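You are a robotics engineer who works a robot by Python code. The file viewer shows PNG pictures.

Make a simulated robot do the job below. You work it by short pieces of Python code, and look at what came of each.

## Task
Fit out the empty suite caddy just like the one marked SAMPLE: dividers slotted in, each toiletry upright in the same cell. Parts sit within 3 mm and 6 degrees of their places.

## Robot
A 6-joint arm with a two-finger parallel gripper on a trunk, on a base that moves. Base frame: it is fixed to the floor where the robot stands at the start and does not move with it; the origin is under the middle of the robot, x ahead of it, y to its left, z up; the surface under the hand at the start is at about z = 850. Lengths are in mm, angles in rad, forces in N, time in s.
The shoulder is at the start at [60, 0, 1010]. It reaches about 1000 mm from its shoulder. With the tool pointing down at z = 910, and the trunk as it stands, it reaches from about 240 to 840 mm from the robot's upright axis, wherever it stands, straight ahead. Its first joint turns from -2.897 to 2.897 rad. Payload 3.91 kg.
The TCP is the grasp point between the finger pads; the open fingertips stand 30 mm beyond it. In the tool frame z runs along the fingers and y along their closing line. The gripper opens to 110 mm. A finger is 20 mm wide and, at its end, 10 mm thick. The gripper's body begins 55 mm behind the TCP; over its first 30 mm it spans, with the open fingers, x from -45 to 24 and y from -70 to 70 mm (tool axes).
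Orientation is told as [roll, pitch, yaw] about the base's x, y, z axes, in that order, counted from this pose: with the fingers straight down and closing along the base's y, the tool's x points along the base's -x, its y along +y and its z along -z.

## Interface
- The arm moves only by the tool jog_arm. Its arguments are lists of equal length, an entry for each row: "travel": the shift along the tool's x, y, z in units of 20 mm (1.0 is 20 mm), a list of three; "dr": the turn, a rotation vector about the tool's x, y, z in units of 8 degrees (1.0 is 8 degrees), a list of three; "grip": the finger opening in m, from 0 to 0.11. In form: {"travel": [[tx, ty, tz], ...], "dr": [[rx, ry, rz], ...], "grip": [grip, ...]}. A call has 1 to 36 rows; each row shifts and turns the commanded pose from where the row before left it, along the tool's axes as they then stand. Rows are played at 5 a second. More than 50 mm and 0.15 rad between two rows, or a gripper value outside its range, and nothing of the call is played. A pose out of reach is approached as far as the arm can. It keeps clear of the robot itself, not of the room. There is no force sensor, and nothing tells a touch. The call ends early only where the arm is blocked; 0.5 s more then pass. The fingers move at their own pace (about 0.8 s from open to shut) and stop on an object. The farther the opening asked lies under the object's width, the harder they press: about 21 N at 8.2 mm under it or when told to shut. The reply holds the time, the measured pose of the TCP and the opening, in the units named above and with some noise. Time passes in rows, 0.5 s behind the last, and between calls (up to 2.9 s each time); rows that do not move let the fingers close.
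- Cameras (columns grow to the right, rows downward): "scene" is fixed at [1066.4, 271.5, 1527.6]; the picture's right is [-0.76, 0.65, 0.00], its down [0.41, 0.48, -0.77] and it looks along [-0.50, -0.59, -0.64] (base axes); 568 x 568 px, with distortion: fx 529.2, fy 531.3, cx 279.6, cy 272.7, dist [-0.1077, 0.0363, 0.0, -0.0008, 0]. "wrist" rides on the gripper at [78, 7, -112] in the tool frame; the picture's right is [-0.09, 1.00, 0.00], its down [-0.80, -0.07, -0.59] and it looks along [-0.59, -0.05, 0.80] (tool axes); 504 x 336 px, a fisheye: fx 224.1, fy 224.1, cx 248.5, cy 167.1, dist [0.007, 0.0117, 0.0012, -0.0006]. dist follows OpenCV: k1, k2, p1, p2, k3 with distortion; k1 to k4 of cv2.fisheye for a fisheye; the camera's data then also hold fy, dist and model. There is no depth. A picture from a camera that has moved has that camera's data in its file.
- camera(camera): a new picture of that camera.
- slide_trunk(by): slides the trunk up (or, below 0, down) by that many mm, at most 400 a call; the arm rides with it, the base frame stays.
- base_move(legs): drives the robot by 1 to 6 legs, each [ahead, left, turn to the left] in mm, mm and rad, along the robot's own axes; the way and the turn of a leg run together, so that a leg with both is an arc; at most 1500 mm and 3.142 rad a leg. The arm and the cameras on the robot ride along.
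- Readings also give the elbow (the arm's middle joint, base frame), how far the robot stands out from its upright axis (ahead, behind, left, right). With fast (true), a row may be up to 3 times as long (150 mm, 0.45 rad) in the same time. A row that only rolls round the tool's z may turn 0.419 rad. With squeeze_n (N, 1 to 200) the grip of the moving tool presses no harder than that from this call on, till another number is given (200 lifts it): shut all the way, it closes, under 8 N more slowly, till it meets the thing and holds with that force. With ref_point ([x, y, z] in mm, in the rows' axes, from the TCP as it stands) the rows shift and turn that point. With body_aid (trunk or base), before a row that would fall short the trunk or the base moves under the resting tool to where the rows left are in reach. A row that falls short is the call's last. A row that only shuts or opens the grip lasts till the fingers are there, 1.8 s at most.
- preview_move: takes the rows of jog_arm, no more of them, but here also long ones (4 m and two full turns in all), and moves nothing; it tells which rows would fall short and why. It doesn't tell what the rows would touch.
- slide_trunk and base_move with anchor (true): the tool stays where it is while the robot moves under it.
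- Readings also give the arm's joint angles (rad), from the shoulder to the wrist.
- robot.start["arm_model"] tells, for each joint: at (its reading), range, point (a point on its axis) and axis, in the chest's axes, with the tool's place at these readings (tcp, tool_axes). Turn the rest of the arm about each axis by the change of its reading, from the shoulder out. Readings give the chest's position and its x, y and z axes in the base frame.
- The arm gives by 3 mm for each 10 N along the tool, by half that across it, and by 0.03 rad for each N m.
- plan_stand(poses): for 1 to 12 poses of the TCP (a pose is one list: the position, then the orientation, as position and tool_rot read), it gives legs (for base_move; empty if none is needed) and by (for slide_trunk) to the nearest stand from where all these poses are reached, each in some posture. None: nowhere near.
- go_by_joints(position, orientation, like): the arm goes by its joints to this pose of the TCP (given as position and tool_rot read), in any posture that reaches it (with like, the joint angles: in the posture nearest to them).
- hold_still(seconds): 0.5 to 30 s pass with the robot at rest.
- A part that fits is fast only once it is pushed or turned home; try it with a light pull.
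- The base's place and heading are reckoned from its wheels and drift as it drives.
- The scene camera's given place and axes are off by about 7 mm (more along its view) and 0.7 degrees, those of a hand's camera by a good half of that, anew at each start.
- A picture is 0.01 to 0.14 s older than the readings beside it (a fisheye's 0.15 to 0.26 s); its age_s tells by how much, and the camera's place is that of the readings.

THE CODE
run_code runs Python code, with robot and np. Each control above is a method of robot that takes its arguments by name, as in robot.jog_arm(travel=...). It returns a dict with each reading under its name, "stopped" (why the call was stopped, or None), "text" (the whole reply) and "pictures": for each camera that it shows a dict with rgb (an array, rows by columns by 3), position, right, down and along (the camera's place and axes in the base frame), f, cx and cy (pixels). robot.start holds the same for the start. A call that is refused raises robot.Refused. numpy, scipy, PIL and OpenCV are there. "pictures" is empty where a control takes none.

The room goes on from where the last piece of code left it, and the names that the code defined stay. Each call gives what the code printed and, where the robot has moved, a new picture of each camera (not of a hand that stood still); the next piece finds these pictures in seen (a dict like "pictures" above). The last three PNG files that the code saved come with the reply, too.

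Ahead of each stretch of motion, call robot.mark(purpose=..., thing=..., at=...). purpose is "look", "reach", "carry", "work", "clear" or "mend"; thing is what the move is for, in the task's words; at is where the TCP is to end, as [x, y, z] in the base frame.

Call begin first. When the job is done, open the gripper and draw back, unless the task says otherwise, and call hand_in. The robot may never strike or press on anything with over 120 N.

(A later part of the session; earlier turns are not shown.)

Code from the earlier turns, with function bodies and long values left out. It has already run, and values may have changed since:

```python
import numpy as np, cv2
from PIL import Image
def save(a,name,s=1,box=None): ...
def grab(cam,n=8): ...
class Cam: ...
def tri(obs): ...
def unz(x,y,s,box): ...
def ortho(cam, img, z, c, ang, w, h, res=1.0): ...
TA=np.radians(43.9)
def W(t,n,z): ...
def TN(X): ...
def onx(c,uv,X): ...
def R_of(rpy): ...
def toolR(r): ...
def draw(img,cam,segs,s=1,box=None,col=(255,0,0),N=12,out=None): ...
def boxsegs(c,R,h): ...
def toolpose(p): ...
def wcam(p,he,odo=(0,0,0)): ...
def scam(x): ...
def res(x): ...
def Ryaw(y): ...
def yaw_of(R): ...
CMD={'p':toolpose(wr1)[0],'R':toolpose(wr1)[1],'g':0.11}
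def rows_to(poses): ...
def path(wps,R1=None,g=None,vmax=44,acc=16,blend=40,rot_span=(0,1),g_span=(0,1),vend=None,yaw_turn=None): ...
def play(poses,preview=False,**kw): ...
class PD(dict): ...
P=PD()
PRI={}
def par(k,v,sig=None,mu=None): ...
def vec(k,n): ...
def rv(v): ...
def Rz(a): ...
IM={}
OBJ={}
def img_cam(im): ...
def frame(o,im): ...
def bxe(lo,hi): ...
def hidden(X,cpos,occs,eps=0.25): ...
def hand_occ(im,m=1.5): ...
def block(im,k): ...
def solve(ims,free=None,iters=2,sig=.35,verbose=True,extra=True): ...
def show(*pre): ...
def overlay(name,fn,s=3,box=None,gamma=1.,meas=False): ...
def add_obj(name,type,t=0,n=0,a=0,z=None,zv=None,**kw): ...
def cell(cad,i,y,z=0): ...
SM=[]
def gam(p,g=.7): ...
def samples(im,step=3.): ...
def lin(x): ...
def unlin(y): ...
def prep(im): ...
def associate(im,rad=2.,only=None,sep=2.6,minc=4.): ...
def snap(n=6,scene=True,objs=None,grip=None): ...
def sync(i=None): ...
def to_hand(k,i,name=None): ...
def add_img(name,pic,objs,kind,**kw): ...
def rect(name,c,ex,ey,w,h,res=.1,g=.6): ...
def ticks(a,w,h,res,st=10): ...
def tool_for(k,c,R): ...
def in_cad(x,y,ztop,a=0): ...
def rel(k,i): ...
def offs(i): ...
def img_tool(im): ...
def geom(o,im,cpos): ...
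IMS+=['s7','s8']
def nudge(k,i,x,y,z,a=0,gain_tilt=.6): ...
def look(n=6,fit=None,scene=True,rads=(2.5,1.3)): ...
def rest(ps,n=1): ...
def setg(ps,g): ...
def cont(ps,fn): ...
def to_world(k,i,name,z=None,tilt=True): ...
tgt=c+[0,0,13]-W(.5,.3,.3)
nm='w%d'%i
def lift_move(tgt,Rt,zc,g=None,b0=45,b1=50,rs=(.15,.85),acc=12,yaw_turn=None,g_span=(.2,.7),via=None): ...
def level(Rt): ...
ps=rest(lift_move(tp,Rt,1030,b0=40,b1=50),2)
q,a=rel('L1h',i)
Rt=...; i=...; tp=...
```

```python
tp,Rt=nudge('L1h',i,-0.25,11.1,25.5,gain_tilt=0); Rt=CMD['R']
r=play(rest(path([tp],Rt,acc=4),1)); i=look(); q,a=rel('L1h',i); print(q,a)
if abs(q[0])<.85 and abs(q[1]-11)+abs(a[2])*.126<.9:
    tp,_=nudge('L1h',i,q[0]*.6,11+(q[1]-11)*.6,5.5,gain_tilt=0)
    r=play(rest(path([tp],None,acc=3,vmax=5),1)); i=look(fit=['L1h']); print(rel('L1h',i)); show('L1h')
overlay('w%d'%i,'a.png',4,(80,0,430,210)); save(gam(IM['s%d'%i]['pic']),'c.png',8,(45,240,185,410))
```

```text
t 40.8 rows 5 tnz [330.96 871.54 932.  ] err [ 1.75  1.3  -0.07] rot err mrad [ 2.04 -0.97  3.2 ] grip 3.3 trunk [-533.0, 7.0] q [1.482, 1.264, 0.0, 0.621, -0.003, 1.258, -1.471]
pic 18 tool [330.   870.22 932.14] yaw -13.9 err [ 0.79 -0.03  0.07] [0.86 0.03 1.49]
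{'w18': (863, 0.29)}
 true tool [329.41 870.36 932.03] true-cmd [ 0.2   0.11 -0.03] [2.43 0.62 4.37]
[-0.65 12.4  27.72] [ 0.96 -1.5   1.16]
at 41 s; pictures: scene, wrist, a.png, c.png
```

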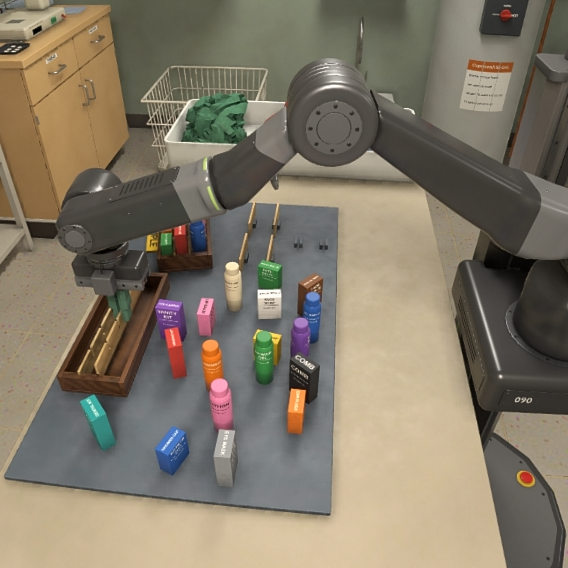

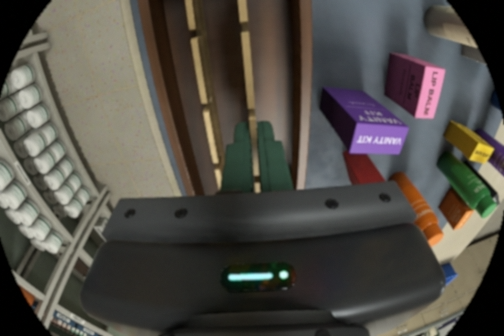

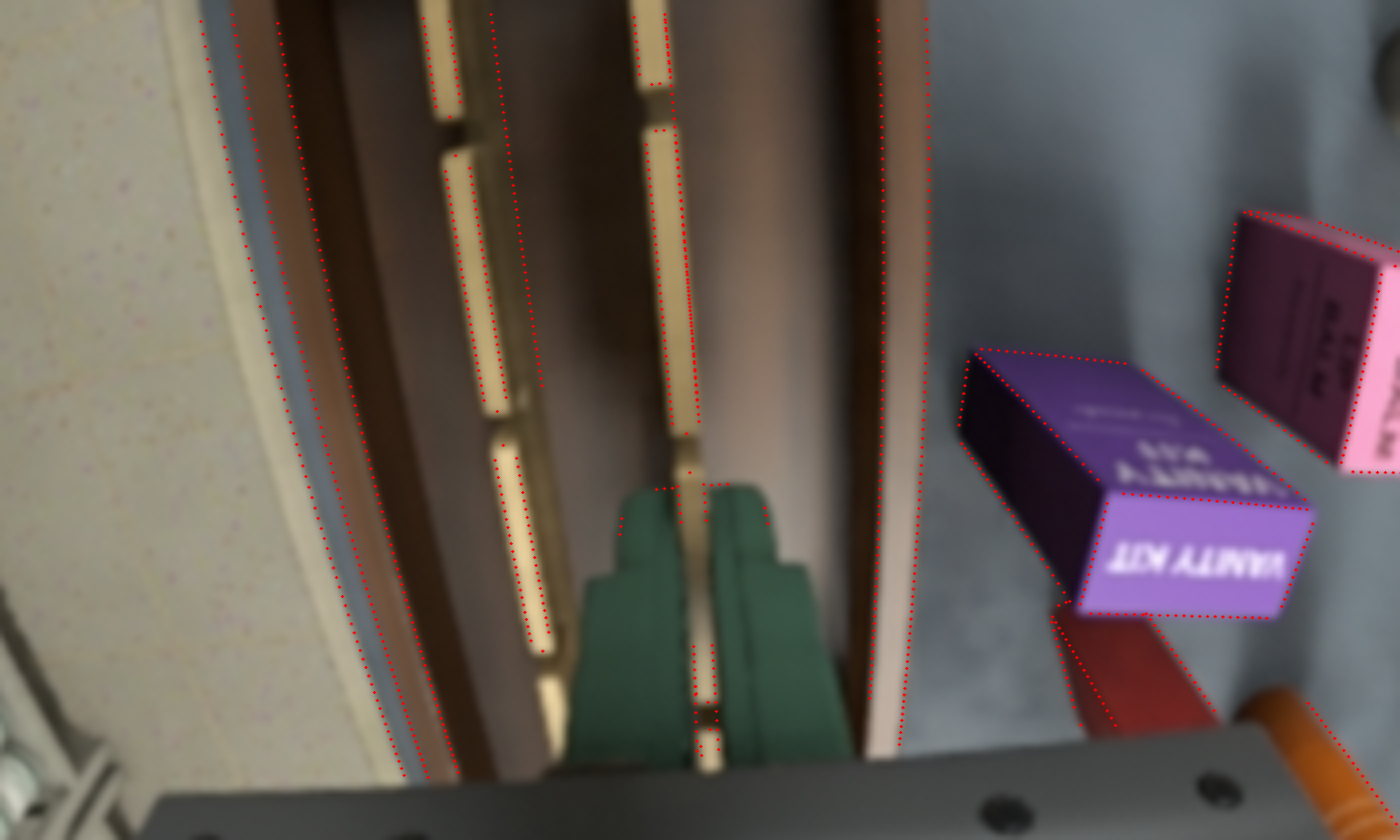

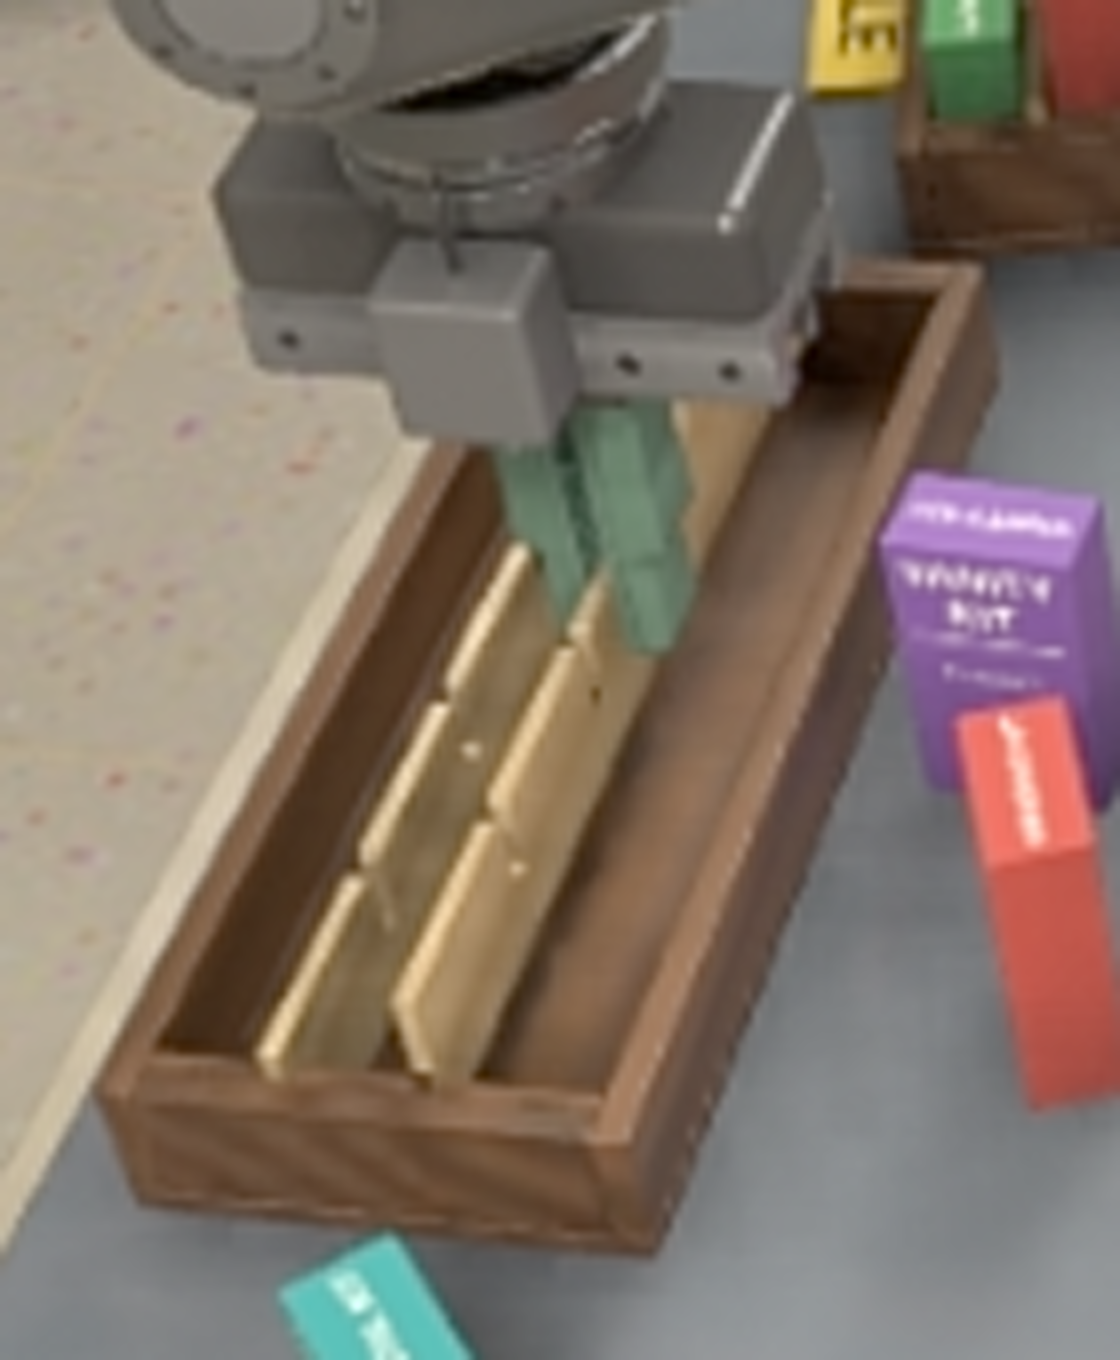

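```python
tp,_=nudge('L1h',i,-0.1,11.1,18,gain_tilt=0)
r=play(rest(path([tp+[0,0,8],tp],None,acc=3,vmax=3.5,blend=1.5),1)); i=look(); q,a=rel('L1h',i); print(q,a)
if q[2]<20:
    tp=CMD['p']+[0,0,-(q[2]-4.5)]
    r=play(rest(path([tp],None,acc=3,vmax=5),1)); i=look(fit=['L1h']); print(rel('L1h',i)); show('L1h')
overlay('w%d'%i,'a.png',4,(80,0,430,210)); save(gam(IM['s%d'%i]['pic']),'c.png',8,(45,240,185,410))
```

```text
t 42.1 rows 6 tnz [329.48 871.78 921.1 ] err [-0.27  0.23 -1.24] rot err mrad [ 2.04 -0.97  3.2 ] grip 3.3 trunk [-533.0, 7.0] q [1.482, 1.279, 0.0, 0.616, -0.003, 1.246, -1.471]
pic 19 tool [329.62 871.55 922.32] yaw -14.6 err [-0.12  0.   -0.02] [ 0.2  -0.33  0.83]
{'w19': (854, 0.27)}
 true tool [329.81 871.5  922.08] true-cmd [ 0.06 -0.05 -0.26] [2.05 0.89 4.4 ]
[-0.24 11.25 17.78] [ 0.59 -1.77  1.19]
t 43.4 rows 6 tnz [330.07 873.04 912.4 ] err [0.32 1.49 3.33] rot err mrad [ 2.04 -0.97  3.2 ] grip 3.3 trunk [-533.0, 7.0] q [1.482, 1.295, 0.0, 0.613, -0.003, 1.236, -1.471]
pic 20 tool [331.22 871.89 913.58] yaw -13.1 err [1.48 0.34 4.52] [ 0.32 -0.73  2.26]
{'w20': (832, 0.26)}
 true tool [329.8  872.04 912.26] true-cmd [0.05 0.49 3.2 ] [0.7  0.27 4.34]
(array([-0.2 , 10.65,  7.86]), array([-0.52, -1.07, -0.22]))
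L1h.p0=-0.91(0.16) L1h.p1=0.06(0.08) L1h.p2=10.83(0.36) L1h.r0=-1.21(2.31) L1h.r1=-2.81(5.39) L1h.r2=-3.58(1.44)
at 43 s; pictures: scene, wrist, a.png, c.png
```

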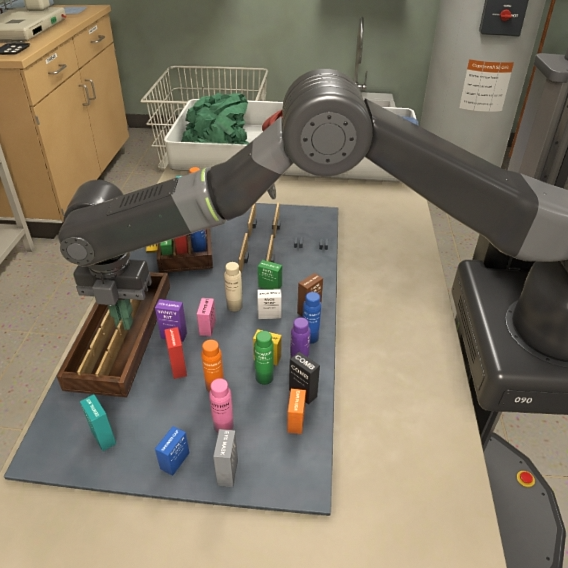

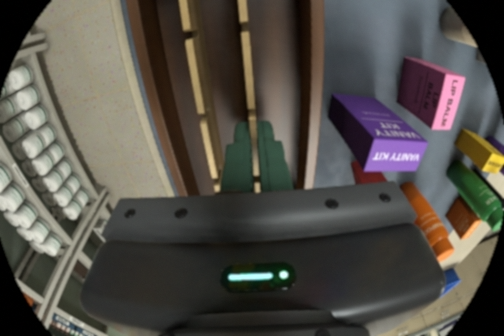

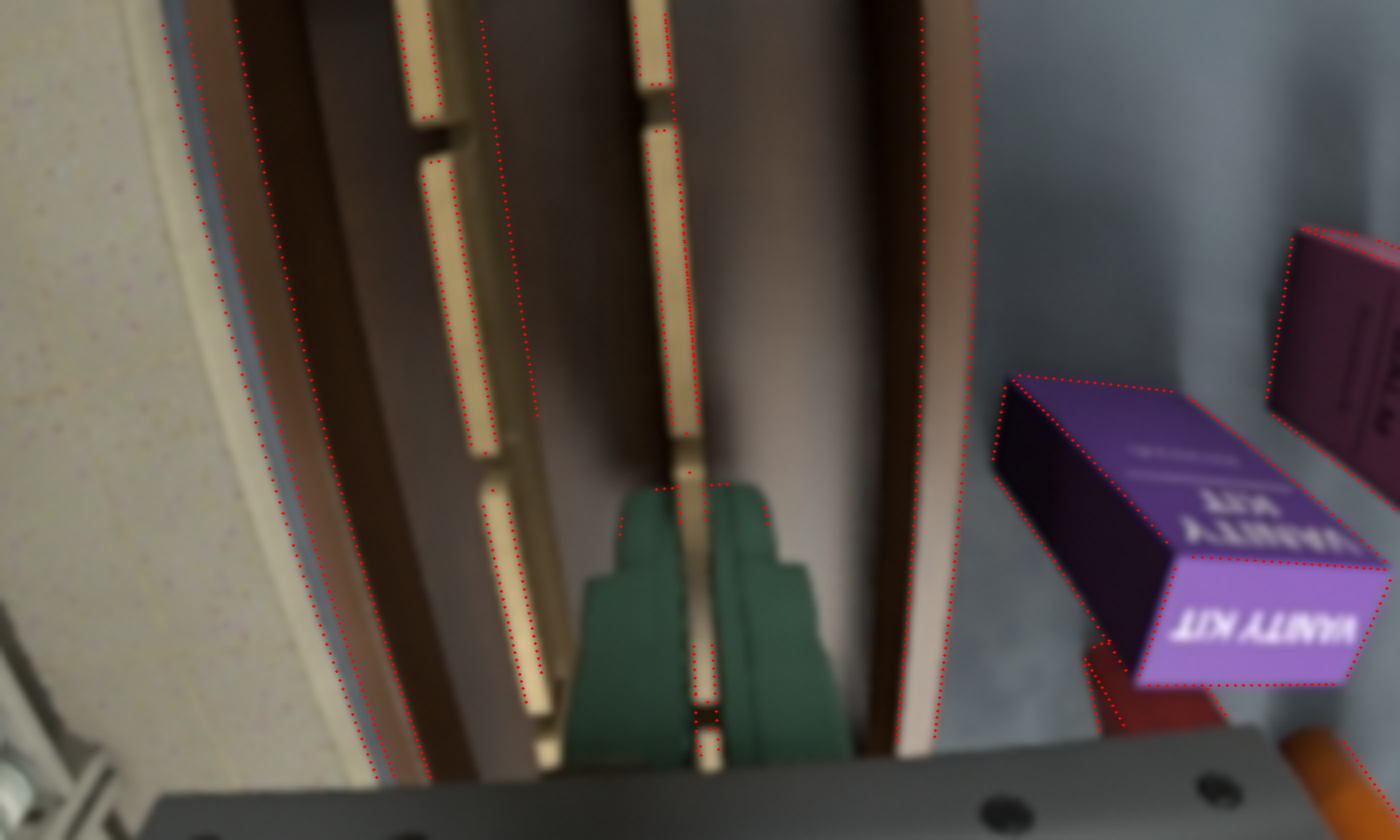

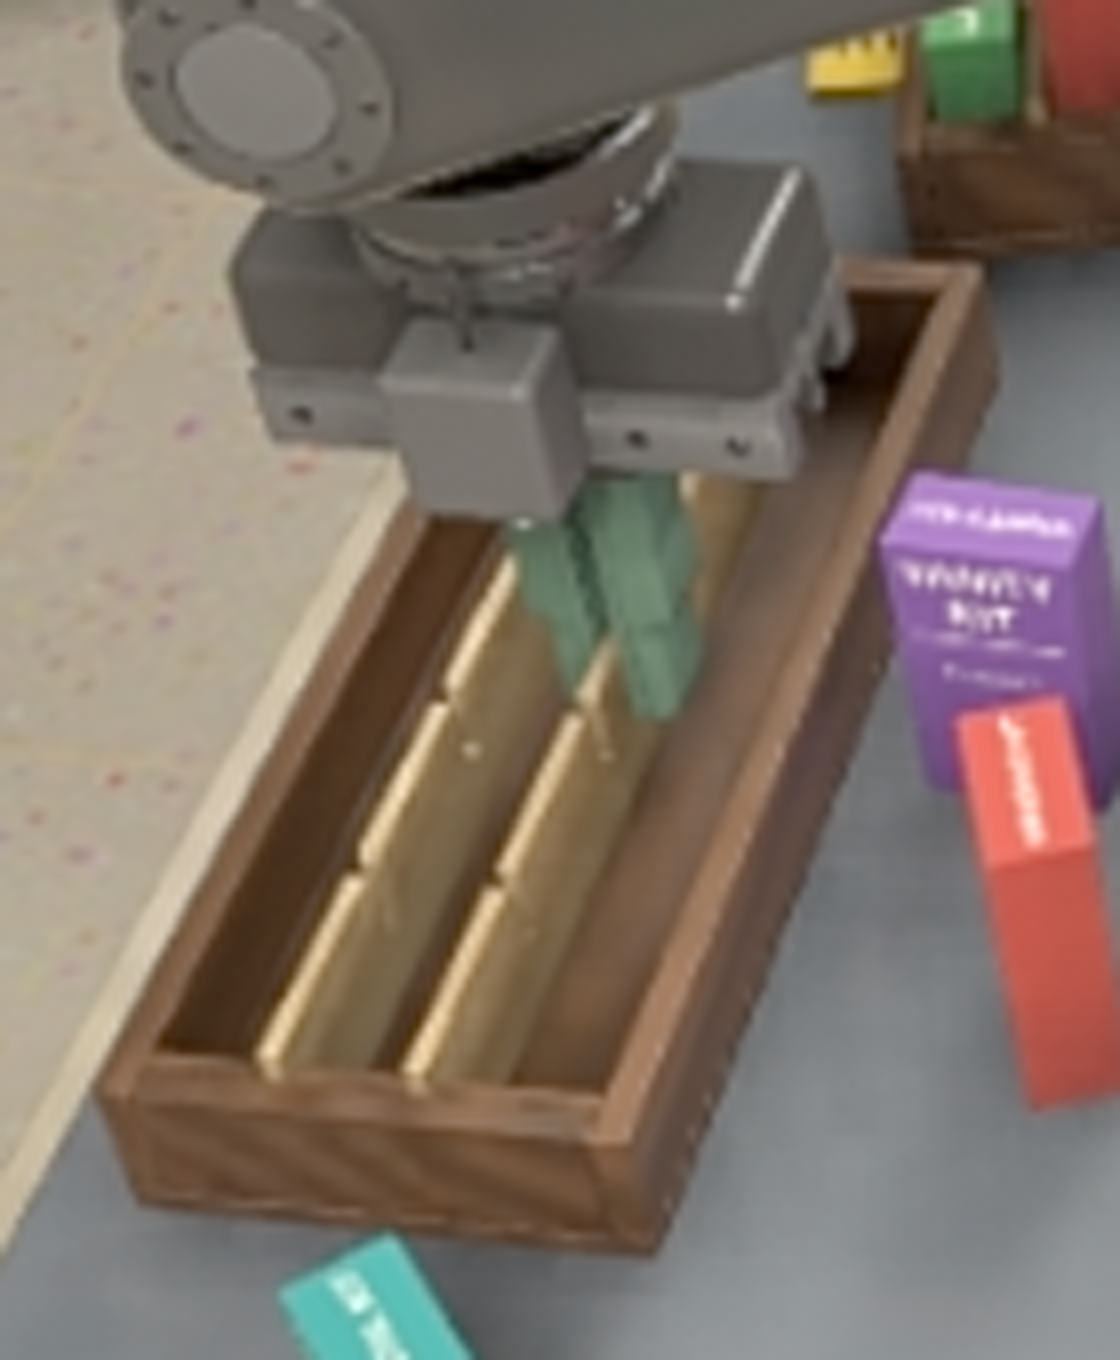

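```python
robot.mark(purpose="clear",thing="second long divider",at=list(CMD['p']))
r=play([(CMD['p'],CMD['R'],0.02)])
to_world('L1h',20,'L1c')
i=look(fit=['L1c','L2c']); print(rel('L1c',i),rel('L2c',i))
rows=[]
for k,ims in dict(S1=['w5','w6','w15'],S2=['w4','w5','w6'],S3=['w0','w6','w15'],S4=['w4','w5','w6']).items():
    c,R=frame(OBJ[k],None)
    rows.append(np.concatenate([ticks(rect(n,c+R@np.array([0,2,-18]),R[:,0],-R[:,2],110,50,.2,.7),110,50,.2) for n in ims],1))
Image.fromarray(np.concatenate(rows,0)).save('a.png')
```

```text
t 44.2 rows 1 tnz [328.93 872.5  908.8 ] err [-0.82  0.95 -0.27] rot err mrad [4.02 0.06 3.2 ] grip 20.4 trunk [-533.0, 7.0] q [1.482, 1.3, 0.0, 0.613, -0.003, 1.23, -1.471]
pic 21 tool [330.76 871.56 908.74] yaw -14.0 err [ 1.02  0.01 -0.32] [2.71 1.55 1.42]
{'w21': (823, 0.21)}
 true tool [329.78 871.57 908.81] true-cmd [ 0.03  0.02 -0.26] [4.43 1.42 3.72]
(array([ 0.08, 10.72,  7.32]), array([-2.76, -1.07, -0.49])) (array([  0.03, -19.63,   5.88]), array([-1.62,  0.02, -1.13]))
at 44 s; pictures: scene, wrist, a.png
```

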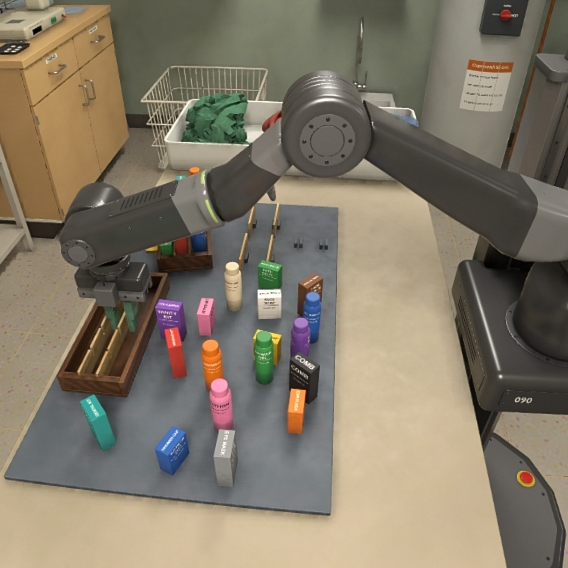

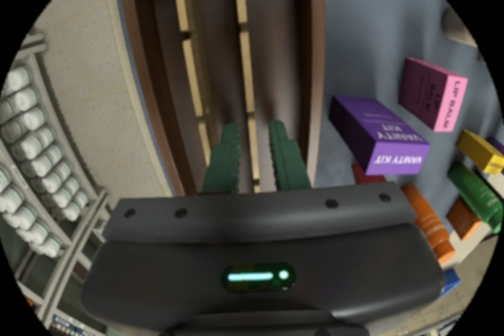

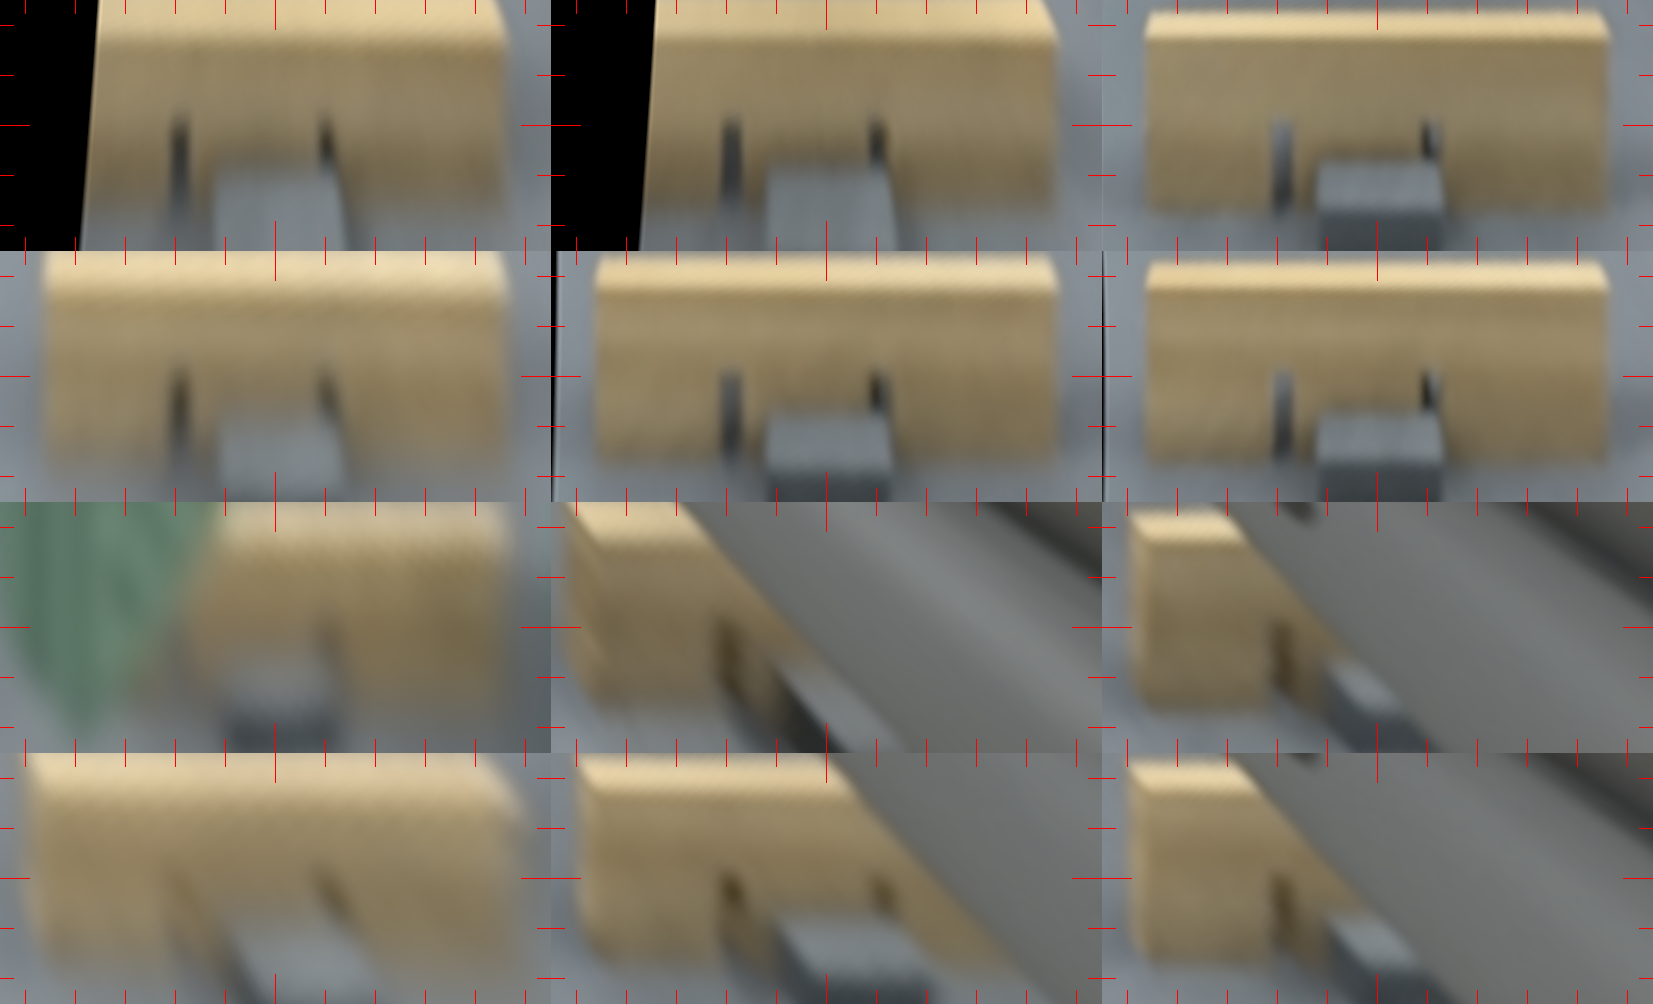

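```python
# the seated long dividers rest on the floor
for k in('L1c','L2c'): OBJ[k]['z']=['zm','C.f','L.h']; PRI[k+'.ry']=(0,1.); P[k+'.ry']=0
IMS=[k for k in IMS if k not in('s7',)]+['w9','w15','w16','w19','w21']
for k in('L2h','L1h'): pass
P['S4.a']=-16;P['S3.a']=-16;P['S4.n']=693.7
for k in('S1','S2','S3','S4'): PRI[k+'.a']=(-16,10)
for rad in(1.8,1.2):
    for n in IMS: associate(IM[n],rad)
    solve(IMS,verbose=rad<1.3)
show('sc.','he.','zm','L.','S.','C.','cad','L1c','L2c','S1','S2','S3','S4'); print(rel('L1c',21),rel('L2c',21))
def grasp_pose(k,depth,flip,dx=0):
    c,R=frame(OBJ[k],None); a=np.arctan2(R[1,0],R[0,0])
    return c+Rz(a)@np.array([dx,0,30-depth]),Ryaw(a-(np.pi if flip else 0))
tgt,Rt=grasp_pose('S4',15,True,-4); tgt=tgt+[0,0,1]
ps=setg(rest(lift_move(tgt,Rt,1012,b0=50,b1=60,rs=(.09,.88),yaw_turn=-np.pi)),0.)
print([(TN(p[0]).round(0).tolist(),round(np.degrees(yaw_of(p[1])-TA))) for p in ps]); play(ps,preview=True);
```

```text
{'s4': (1381, 0.26), 's0': (25, 0.56), 's1': (14, 0.24), 'w0': (417, 0.24), 'w1': (477, 0.32), 'w2': (796, 0.18), 'w3': (811, 0.17), 'w4': (806, 0.19), 'w5': (834, 0.15), 'w6': (804, 0.12), 'w7': (765, 0.21), 'w8': (701, 0.24), 's8': (607, 0.22), 'w9': (701, 0.24), 'w15': (516, 0.24), 'w16': (894, 0.24), 'w19': (853, 0.24), 'w21': (866, 0.18)}
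sc.p0=10.24(0.97) sc.r0=6.74(0.87) sc.p1=-2.53(1.15) sc.r1=16.58(1.06) sc.p2=5.22(1.11) sc.r2=1.39(0.61) sc.f=-3.13(1.49) sc.cx=-0.14(0.38) sc.cy=0.12(0.39) sc.b=0.15(0.04)
he.p0=-2.68(0.18) he.r0=-7.62(1.15) he.p1=-5.13(0.09) he.r1=4.99(1.16) he.p2=0.76(0.38) he.r2=-1.65(0.62) he.f=0.17(0.61) he.cx=-0.10(0.25) he.cy=0.64(0.26) he.b=-0.15(0.04)
zm=856.33(0.44)
L.l=252.15(0.58) L.w=3.87(0.02) L.h=37.17(0.30) L.s=49.87(0.08) L.g=5.89(0.06) L.d=18.00(0.00) L.z=36.50(0.32) L.l2=243.85(1.25) L.ht=22.00(0.00)
S.l=92.56(0.18) S.h=36.47(0.36) S.z=36.34(0.24)
C.l=269.12(0.28) C.w=109.95(0.08) C.h=37.23(0.11) C.e=11.19(0.12) C.s=7.39(0.05) C.f=7.29(0.18)
cad.t=331.08(0.31) cad.n=882.63(0.25) cad.a=-14.58(0.97)
L1c.t=330.90(0.32) L1c.n=872.10(0.25) L1c.a=-15.97(1.17) L1c.z=900.89(0.39) L1c.rx=-1.29(2.24) L1c.ry=-0.06(1.00)
L2c.t=330.55(0.31) L2c.n=902.14(0.27) L2c.a=-16.49(1.09) L2c.z=899.46(0.65) L2c.rx=-3.29(7.69) L2c.ry=-0.15(0.99)
S1.t=-34.52(0.33) S1.n=636.95(0.31) S1.a=-17.10(1.94) S1.rx=-1.60(5.31) S1.ry=0.36(3.31)
S2.t=-35.42(0.32) S2.n=691.88(0.33) S2.a=-16.71(2.79) S2.rx=-4.02(8.03) S2.ry=0.86(3.44)
S3.t=95.22(0.35) S3.n=638.99(0.39) S3.a=-15.52(7.54) S3.rx=-1.82(5.85) S3.ry=1.18(4.03)
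S4.t=94.22(0.34) S4.n=693.97(0.33) S4.a=-19.17(5.10) S4.rx=-6.29(8.72) S4.ry=1.07(3.62)
(array([-0.33, 10.53,  7.22]), array([-1.29, -0.06, -1.39])) (array([ -0.25, -19.51,   7.22]), array([-3.29, -0.15, -1.92]))
[([330.0, 872.0, 915.0], -1), ([330.0, 872.0, 932.0], -1), ([330.0, 872.0, 960.0], -3), ([327.0, 870.0, 983.0], -11), ([319.0, 864.0, 1000.0], -19), ([307.0, 855.0, 1009.0], -27), ([295.0, 846.0, 1012.0], -34), ([283.0, 837.0, 1012.0], -42), ([272.0, 829.0, 1012.0], -50), ([261.0, 821.0, 1012.0], -58), ([251.0, 813.0, 1012.0], -65), ([240.0, 805.0, 1012.0], -73), ([230.0, 798.0, 1012.0], -81), ([220.0, 790.0, 1012.0], -89), ([210.0, 782.0, 1012.0], -97), ([199.0, 775.0, 1012.0], -104), ([189.0, 767.0, 1012.0], -112), ([179.0, 760.0, 1012.0], -120), ([168.0, 752.0, 1012.0], -128), ([157.0, 743.0, 1012.0], -135), ([146.0, 735.0, 1012.0], -143), ([133.0, 726.0, 1012.0], -151), ([120.0, 716.0, 1009.0], -159), ([107.0, 707.0, 1002.0], -166), ([96.0, 698.0, 987.0], -174), ([91.0, 694.0, 961.0], -181), ([90.0, 694.0, 932.0], -181), ([90.0, 694.0, 914.0], -181), ([90.0, 694.0, 909.0], -181), ([90.0, 694.0, 909.0], -181), ([90.0, 694.0, 909.0], -181)]
31 rows every row is in reach
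at 44 s; pictures: scene, wrist
```

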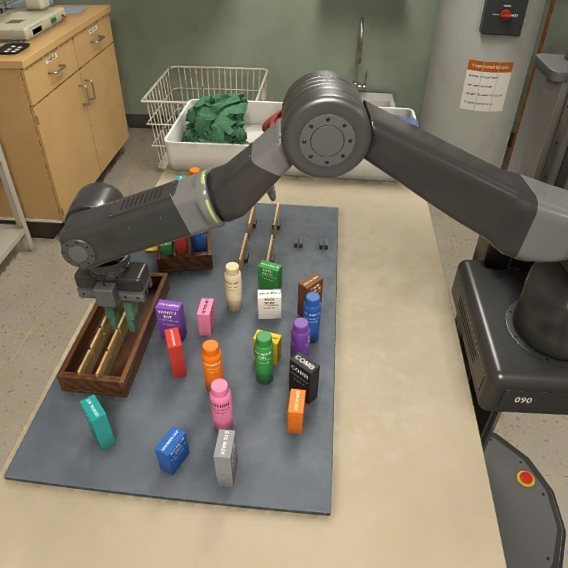

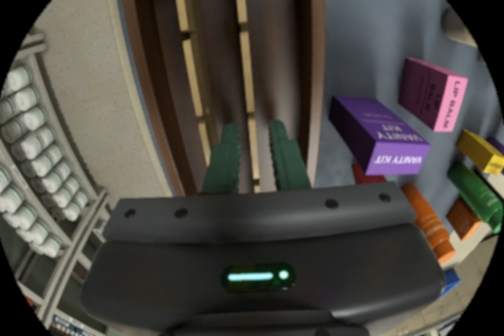

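```python
ps=rest(lift_move(tgt+[0,0,80],Rt,1012,b0=50,b1=45,rs=(.11,.97),yaw_turn=-np.pi),1)
robot.mark(purpose="reach",thing="first short divider",at=list(tgt))
r=play(ps); i=look(8,rads=(3,2,1.3)); show('w%d'%i)
overlay('w%d'%i,'a.png',3,(0,0,504,240)); save(gam(IM['w%d'%i]['pic']),'b.png',7,(290,40,470,220))
```

```text
t 50.1 rows 29 tnz [ 89.84 693.77 988.4 ] err [-0.37 -0.12 -0.27] rot err mrad [ 1.01 -0.99  8.56] grip 20.4 trunk [-533.0, 7.0] q [1.876, 0.918, 0.0, 1.183, 0.0, 1.04, 1.272]
pic 22 tool [ 91.15 693.06 988.61] yaw -3151.3 err [ 0.93 -0.84 -0.05] [ 1.77 -1.25  9.42]
{'w22': (600, 0.22)}
 true tool [ 91.9  693.65 991.31] true-cmd [ 1.68 -0.24  2.64] [ 1.49  0.16 10.81]
w22.p0=0.96(0.11) w22.r0=0.78(1.08) w22.p1=0.10(0.13) w22.r1=-1.21(1.05) w22.p2=2.69(0.13) w22.r2=1.39(0.41) w22.g=0.36(0.09)
at 50 s; pictures: scene, wrist, a.png, b.png
```

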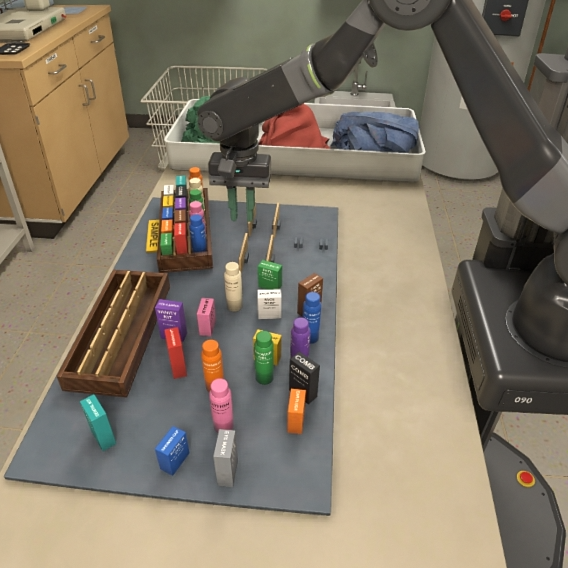

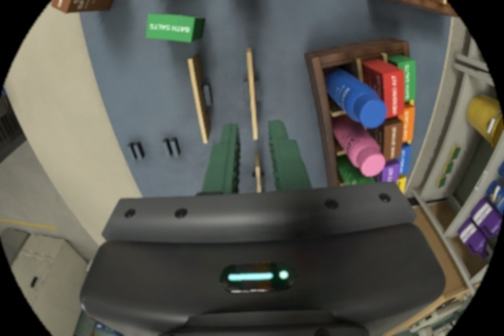

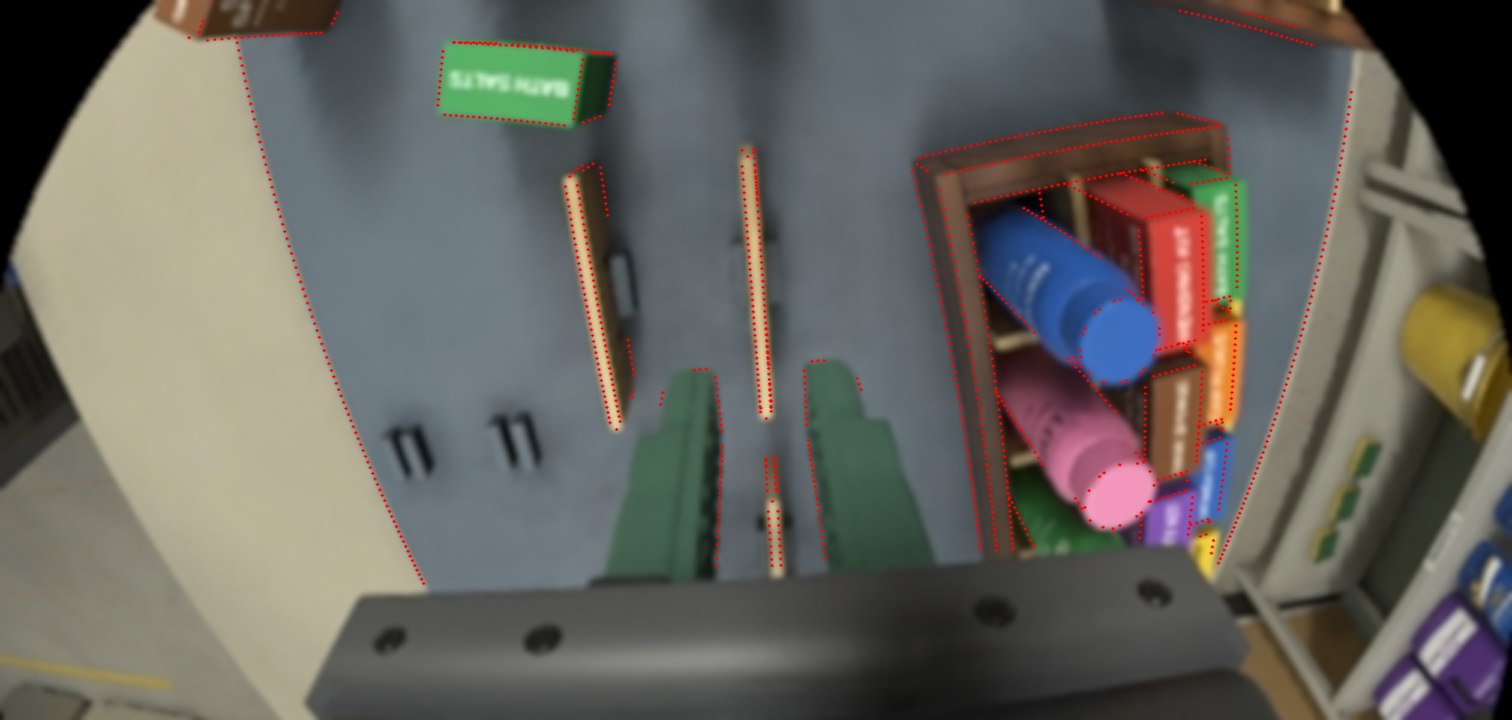

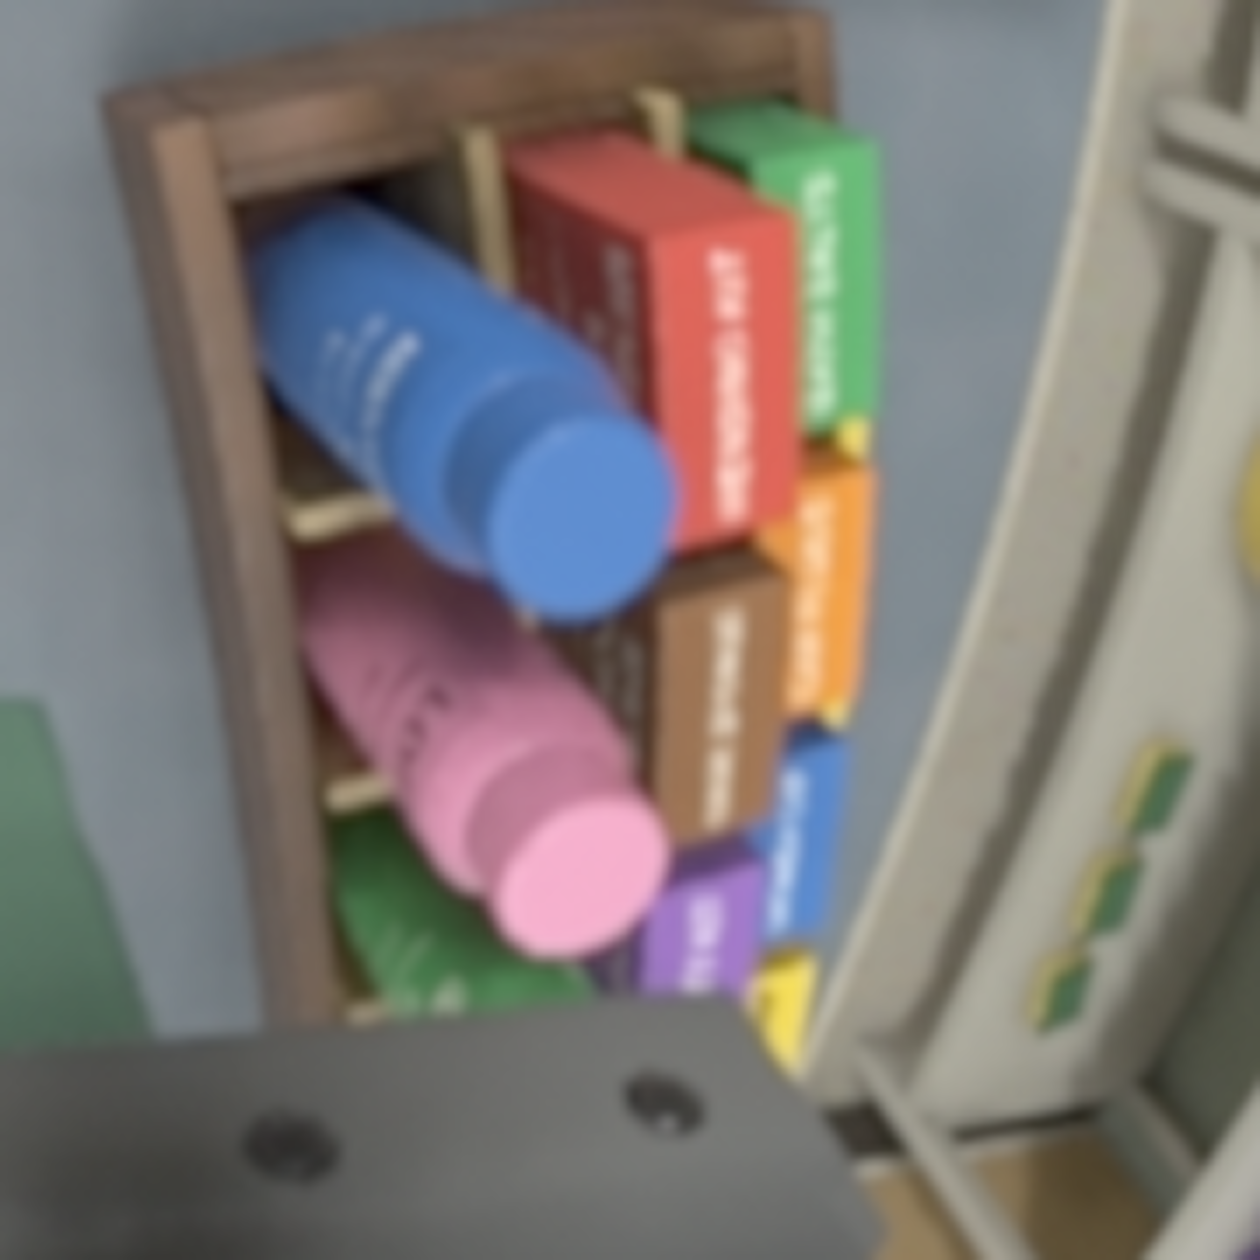

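```python
for j in range(3): PRI['w22.p%d'%j]=(0,(1,1,3)[j])
for k in SM: OBJ[k]['nofit']=False
IMS.append('w22')
for rad in(2.5,1.8,1.2):
    for n in ('w22','s4','w4'): associate(IM[n],rad)
    solve(IMS,verbose=rad<1.3)
show('he.','S4','S3','w22')
c0,R0_=frame(OBJ['smp'],None)
for k in SM:
    c,R=frame(OBJ[k],None); print(k,R0_.T@(c-c0),round(P[k+'.a']-P['smp.a']))
tgt,Rt=grasp_pose('S4',15,True,-4); tgt=tgt+[0,0,1]-W(.8,0,0)
ps=setg(rest(path([tgt],rv([0,0,-.006])@Rt,acc=10)),0.)
r=play(ps); i=look()
def fit_hand(k,i):
    nm='w%d'%i
    for rad in(2,1.3):
        associate(IM[nm],rad); solve([nm],free=lambda q:q.startswith(nm+'.') or q.startswith(k+'.'),verbose=rad<1.5)
    show(k+'.')
to_hand('S4',i); fit_hand('S4h',i)
overlay('w%d'%i,'a.png',4,(80,0,430,210))
```

```text
{'s4': (1400, 0.25), 's0': (25, 0.54), 's1': (14, 0.24), 'w0': (417, 0.26), 'w1': (477, 0.31), 'w2': (796, 0.18), 'w3': (811, 0.17), 'w4': (891, 0.2), 'w5': (834, 0.15), 'w6': (804, 0.13), 'w7': (765, 0.21), 'w8': (701, 0.24), 's8': (607, 0.21), 'w9': (701, 0.24), 'w15': (516, 0.24), 'w16': (894, 0.23), 'w19': (853, 0.23), 'w21': (866, 0.18), 'w22': (719, 0.2)}
he.p0=-2.65(0.17) he.r0=-7.12(1.09) he.p1=-5.12(0.09) he.r1=4.91(1.14) he.p2=0.71(0.38) he.r2=-1.74(0.60) he.f=0.05(0.60) he.cx=-0.11(0.24) he.cy=0.52(0.24) he.b=-0.15(0.04)
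S4.t=94.10(0.29) S4.n=693.79(0.26) S4.a=-15.12(1.88) S4.rx=-0.16(3.50) S4.ry=0.19(3.13)
S3.t=95.07(0.31) S3.n=638.88(0.26) S3.a=-14.68(2.37) S3.rx=-1.33(4.81) S3.ry=0.94(3.38)
w22.p0=0.83(0.31) w22.r0=0.70(1.14) w22.p1=0.09(0.32) w22.r1=-0.50(1.17) w22.p2=2.83(0.26) w22.r2=0.74(0.74) w22.g=0.33(0.12)
s_white [-99.99 -33.84  22.48] 15
s_yellow [-49.97 -35.31  22.48] -1
s_blue [ -0.05 -33.88  22.48] -1
s_orange [ 49.92 -34.17  22.48] -3
s_green [ 99.91 -34.01  22.48] 5
s_teal [-99.87  -3.28  44.45] -4
s_black [-49.41  -4.03  44.45] -16
s_purple [-0.64 -4.16 44.45] -19
s_brown [49.8  -4.36 44.45] 4
s_red [100.78  -2.13  44.45] -8
s_b_orange [-99.68  30.61  68.31] -224
s_b_cream [-49.73  30.75  68.31] -224
s_b_green [ 0.29 30.76 68.31] -224
s_b_pink [50.21 30.42 68.31] -224
s_b_blue [99.99 30.26 68.31] -224
t 52.3 rows 8 tnz [ 87.9  695.51 907.5 ] err [-1.4   1.78 -1.28] rot err mrad [0.98 1.02 4.51] grip 3.4 trunk [-533.0, 7.0] q [1.878, 1.047, 0.0, 1.196, 0.0, 0.901, 1.278]
pic 23 tool [ 89.55 693.59 907.69] yaw -3159.9 err [ 0.25 -0.14 -1.09] [4.59 0.66 2.79]
{'w23': (603, 0.36)}
 true tool [ 90.96 694.14 906.69] true-cmd [ 1.65  0.41 -2.09] [4.22 2.16 4.44]
{'w23': (600, 0.3)}
S4h.p0=3.22(0.43) S4h.p1=0.07(0.09) S4h.p2=14.04(0.68) S4h.r0=-0.03(5.98) S4h.r1=-2.18(3.76) S4h.r2=-3141.24(2.65)
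at 52 s; pictures: scene, wrist, a.png
```

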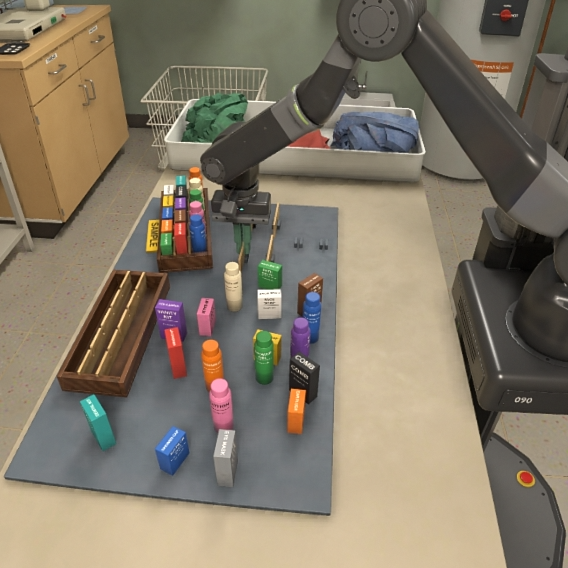

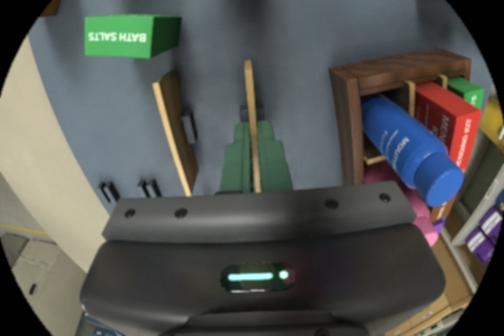

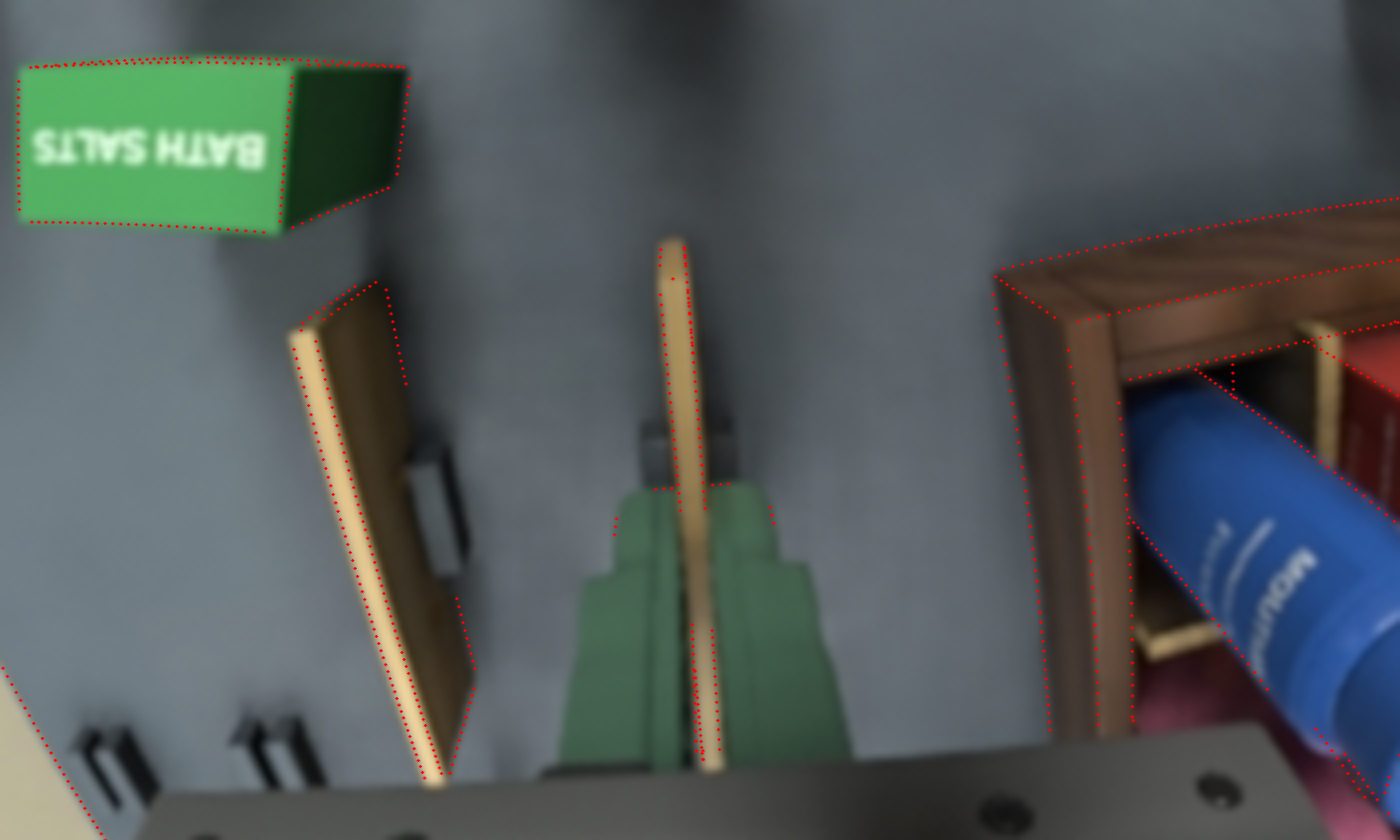

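```python
_geom3=geom
def geom(o,im,cpos):
    E,occ=_geom3(o,im,cpos)
    if o['type']=='short':
        c,R=occ[:2]; l,w,h=P['S.l']/2,P['L.w']/2,P['S.h']
        E=np.concatenate([E,np.array([((s*l,-w,-h),(s*l,w,-h)) for s in(-1,1)])@R.T+c])
    return E,occ
fit_hand('S4h',i)
def cross_target(k,x,top):
    """pose of a short divider over the notches at x, from the measured long dividers"""
    pts=[]
    for L in('L2c','L1c'):
        c,R=frame(OBJ[L],None); pts.append(c+R@np.array([x/50*P['L.s'],0,0]))
    c0,R0_=frame(OBJ['cad'],None); a,b=[R0_.T@(p-c0) for p in pts]
    return (a[0]+b[0])/2,(a[1]+b[1])/2+4,top,np.pi/2-(b[0]-a[0])/30*.5
print(cross_target('S4h',-75,47.5))
def slow_end(ps,tgt,n=4):
    q,Q,g=ps[-1]; return ps+[(q+(tgt-q)*s,Q,g) for s in np.cumsum([.4,.3,.2,.1])]
def carry(tp,Rt,zc,slow=10,**kw):
    ps=lift_move(tp+[0,0,slow*.6],Rt,zc,**kw)
    q,Q,g=ps[-1]
    return ps[:-1]+[(tp+[0,0,slow*s],Q,g) for s in(.75,.35,.1,0)]
tp,Rt=tool_for('S4h',*in_cad(*cross_target('S4h',-75,47.5)))
Rt=rv(-W(1,1,0)*1e-3)@level(Rt); tp=tp-W(.3,.3,0)
ps=rest(carry(tp,Rt,1035,b0=40,b1=50,rs=(.17,.8)),2)
print([(TN(p[0]).round(0).tolist(),round(np.degrees(yaw_of(p[1])-TA))) for p in ps])
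robot.mark(purpose="carry",thing="first short divider into the notches of the long dividers",at=list(tp-[0,0,40]))
r=play(ps); i=look(fit=['S4h']); show('S4h'); print(rel('S4h',i))
overlay('w%d'%i,'a.png',4,(60,0,440,210)); save(gam(IM['s%d'%i]['pic']),'c.png',8,(45,220,185,390))
```

```text
{'w23': (604, 0.31)}
S4h.p0=2.82(0.31) S4h.p1=0.07(0.09) S4h.p2=14.01(0.68) S4h.r0=1.10(5.88) S4h.r1=-2.20(3.76) S4h.r2=-3141.18(2.48)
(np.float64(-75.09741466632019), np.float64(-0.36536200686430576), 47.5, np.float64(1.5721953647497673))
[([89.0, 694.0, 915.0], -181), ([89.0, 694.0, 932.0], -181), ([89.0, 694.0, 961.0], -181), ([89.0, 694.0, 998.0], -178), ([95.0, 700.0, 1024.0], -170), ([108.0, 715.0, 1034.0], -162), ([121.0, 730.0, 1035.0], -154), ([134.0, 745.0, 1035.0], -146), ([146.0, 758.0, 1035.0], -139), ([158.0, 772.0, 1035.0], -131), ([170.0, 786.0, 1035.0], -123), ([182.0, 801.0, 1035.0], -115), ([196.0, 816.0, 1035.0], -108), ([212.0, 834.0, 1035.0], -100), ([232.0, 857.0, 1034.0], -92), ([252.0, 880.0, 1013.0], -91), ([256.0, 884.0, 984.0], -91), ([256.0, 884.0, 967.0], -91), ([256.0, 884.0, 963.0], -91), ([256.0, 884.0, 959.0], -91), ([256.0, 884.0, 956.0], -91), ([256.0, 884.0, 955.0], -91), ([256.0, 884.0, 955.0], -91), ([256.0, 884.0, 955.0], -91)]
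t 57.2 rows 24 tnz [255.12 885.16 954.4 ] err [-0.39  0.75 -0.8 ] rot err mrad [-1.97 -1.04  4.17] grip 2.9 trunk [-533.0, 7.0] q [1.585, 1.286, 0.0, 0.503, -0.003, 1.347, -0.009]
pic 24 tool [255.38 883.6  955.14] yaw -1580.1 err [-0.14 -0.81 -0.06] [-3.13 -1.15  4.23]
{'w24': (1314, 0.4)}
 true tool [256.56 883.83 953.65] true-cmd [ 1.04 -0.58 -1.56] [-5.01 -1.64  4.2 ]
S4h.p0=3.06(0.21) S4h.p1=-0.11(0.08) S4h.p2=13.87(0.68) S4h.r0=1.62(5.56) S4h.r1=0.58(3.81) S4h.r2=-3149.79(2.37)
(array([-74.62,   0.67,  46.06]), array([  -3.87,    7.26, 1567.78]))
at 57 s; pictures: scene, wrist, a.png, c.png
```

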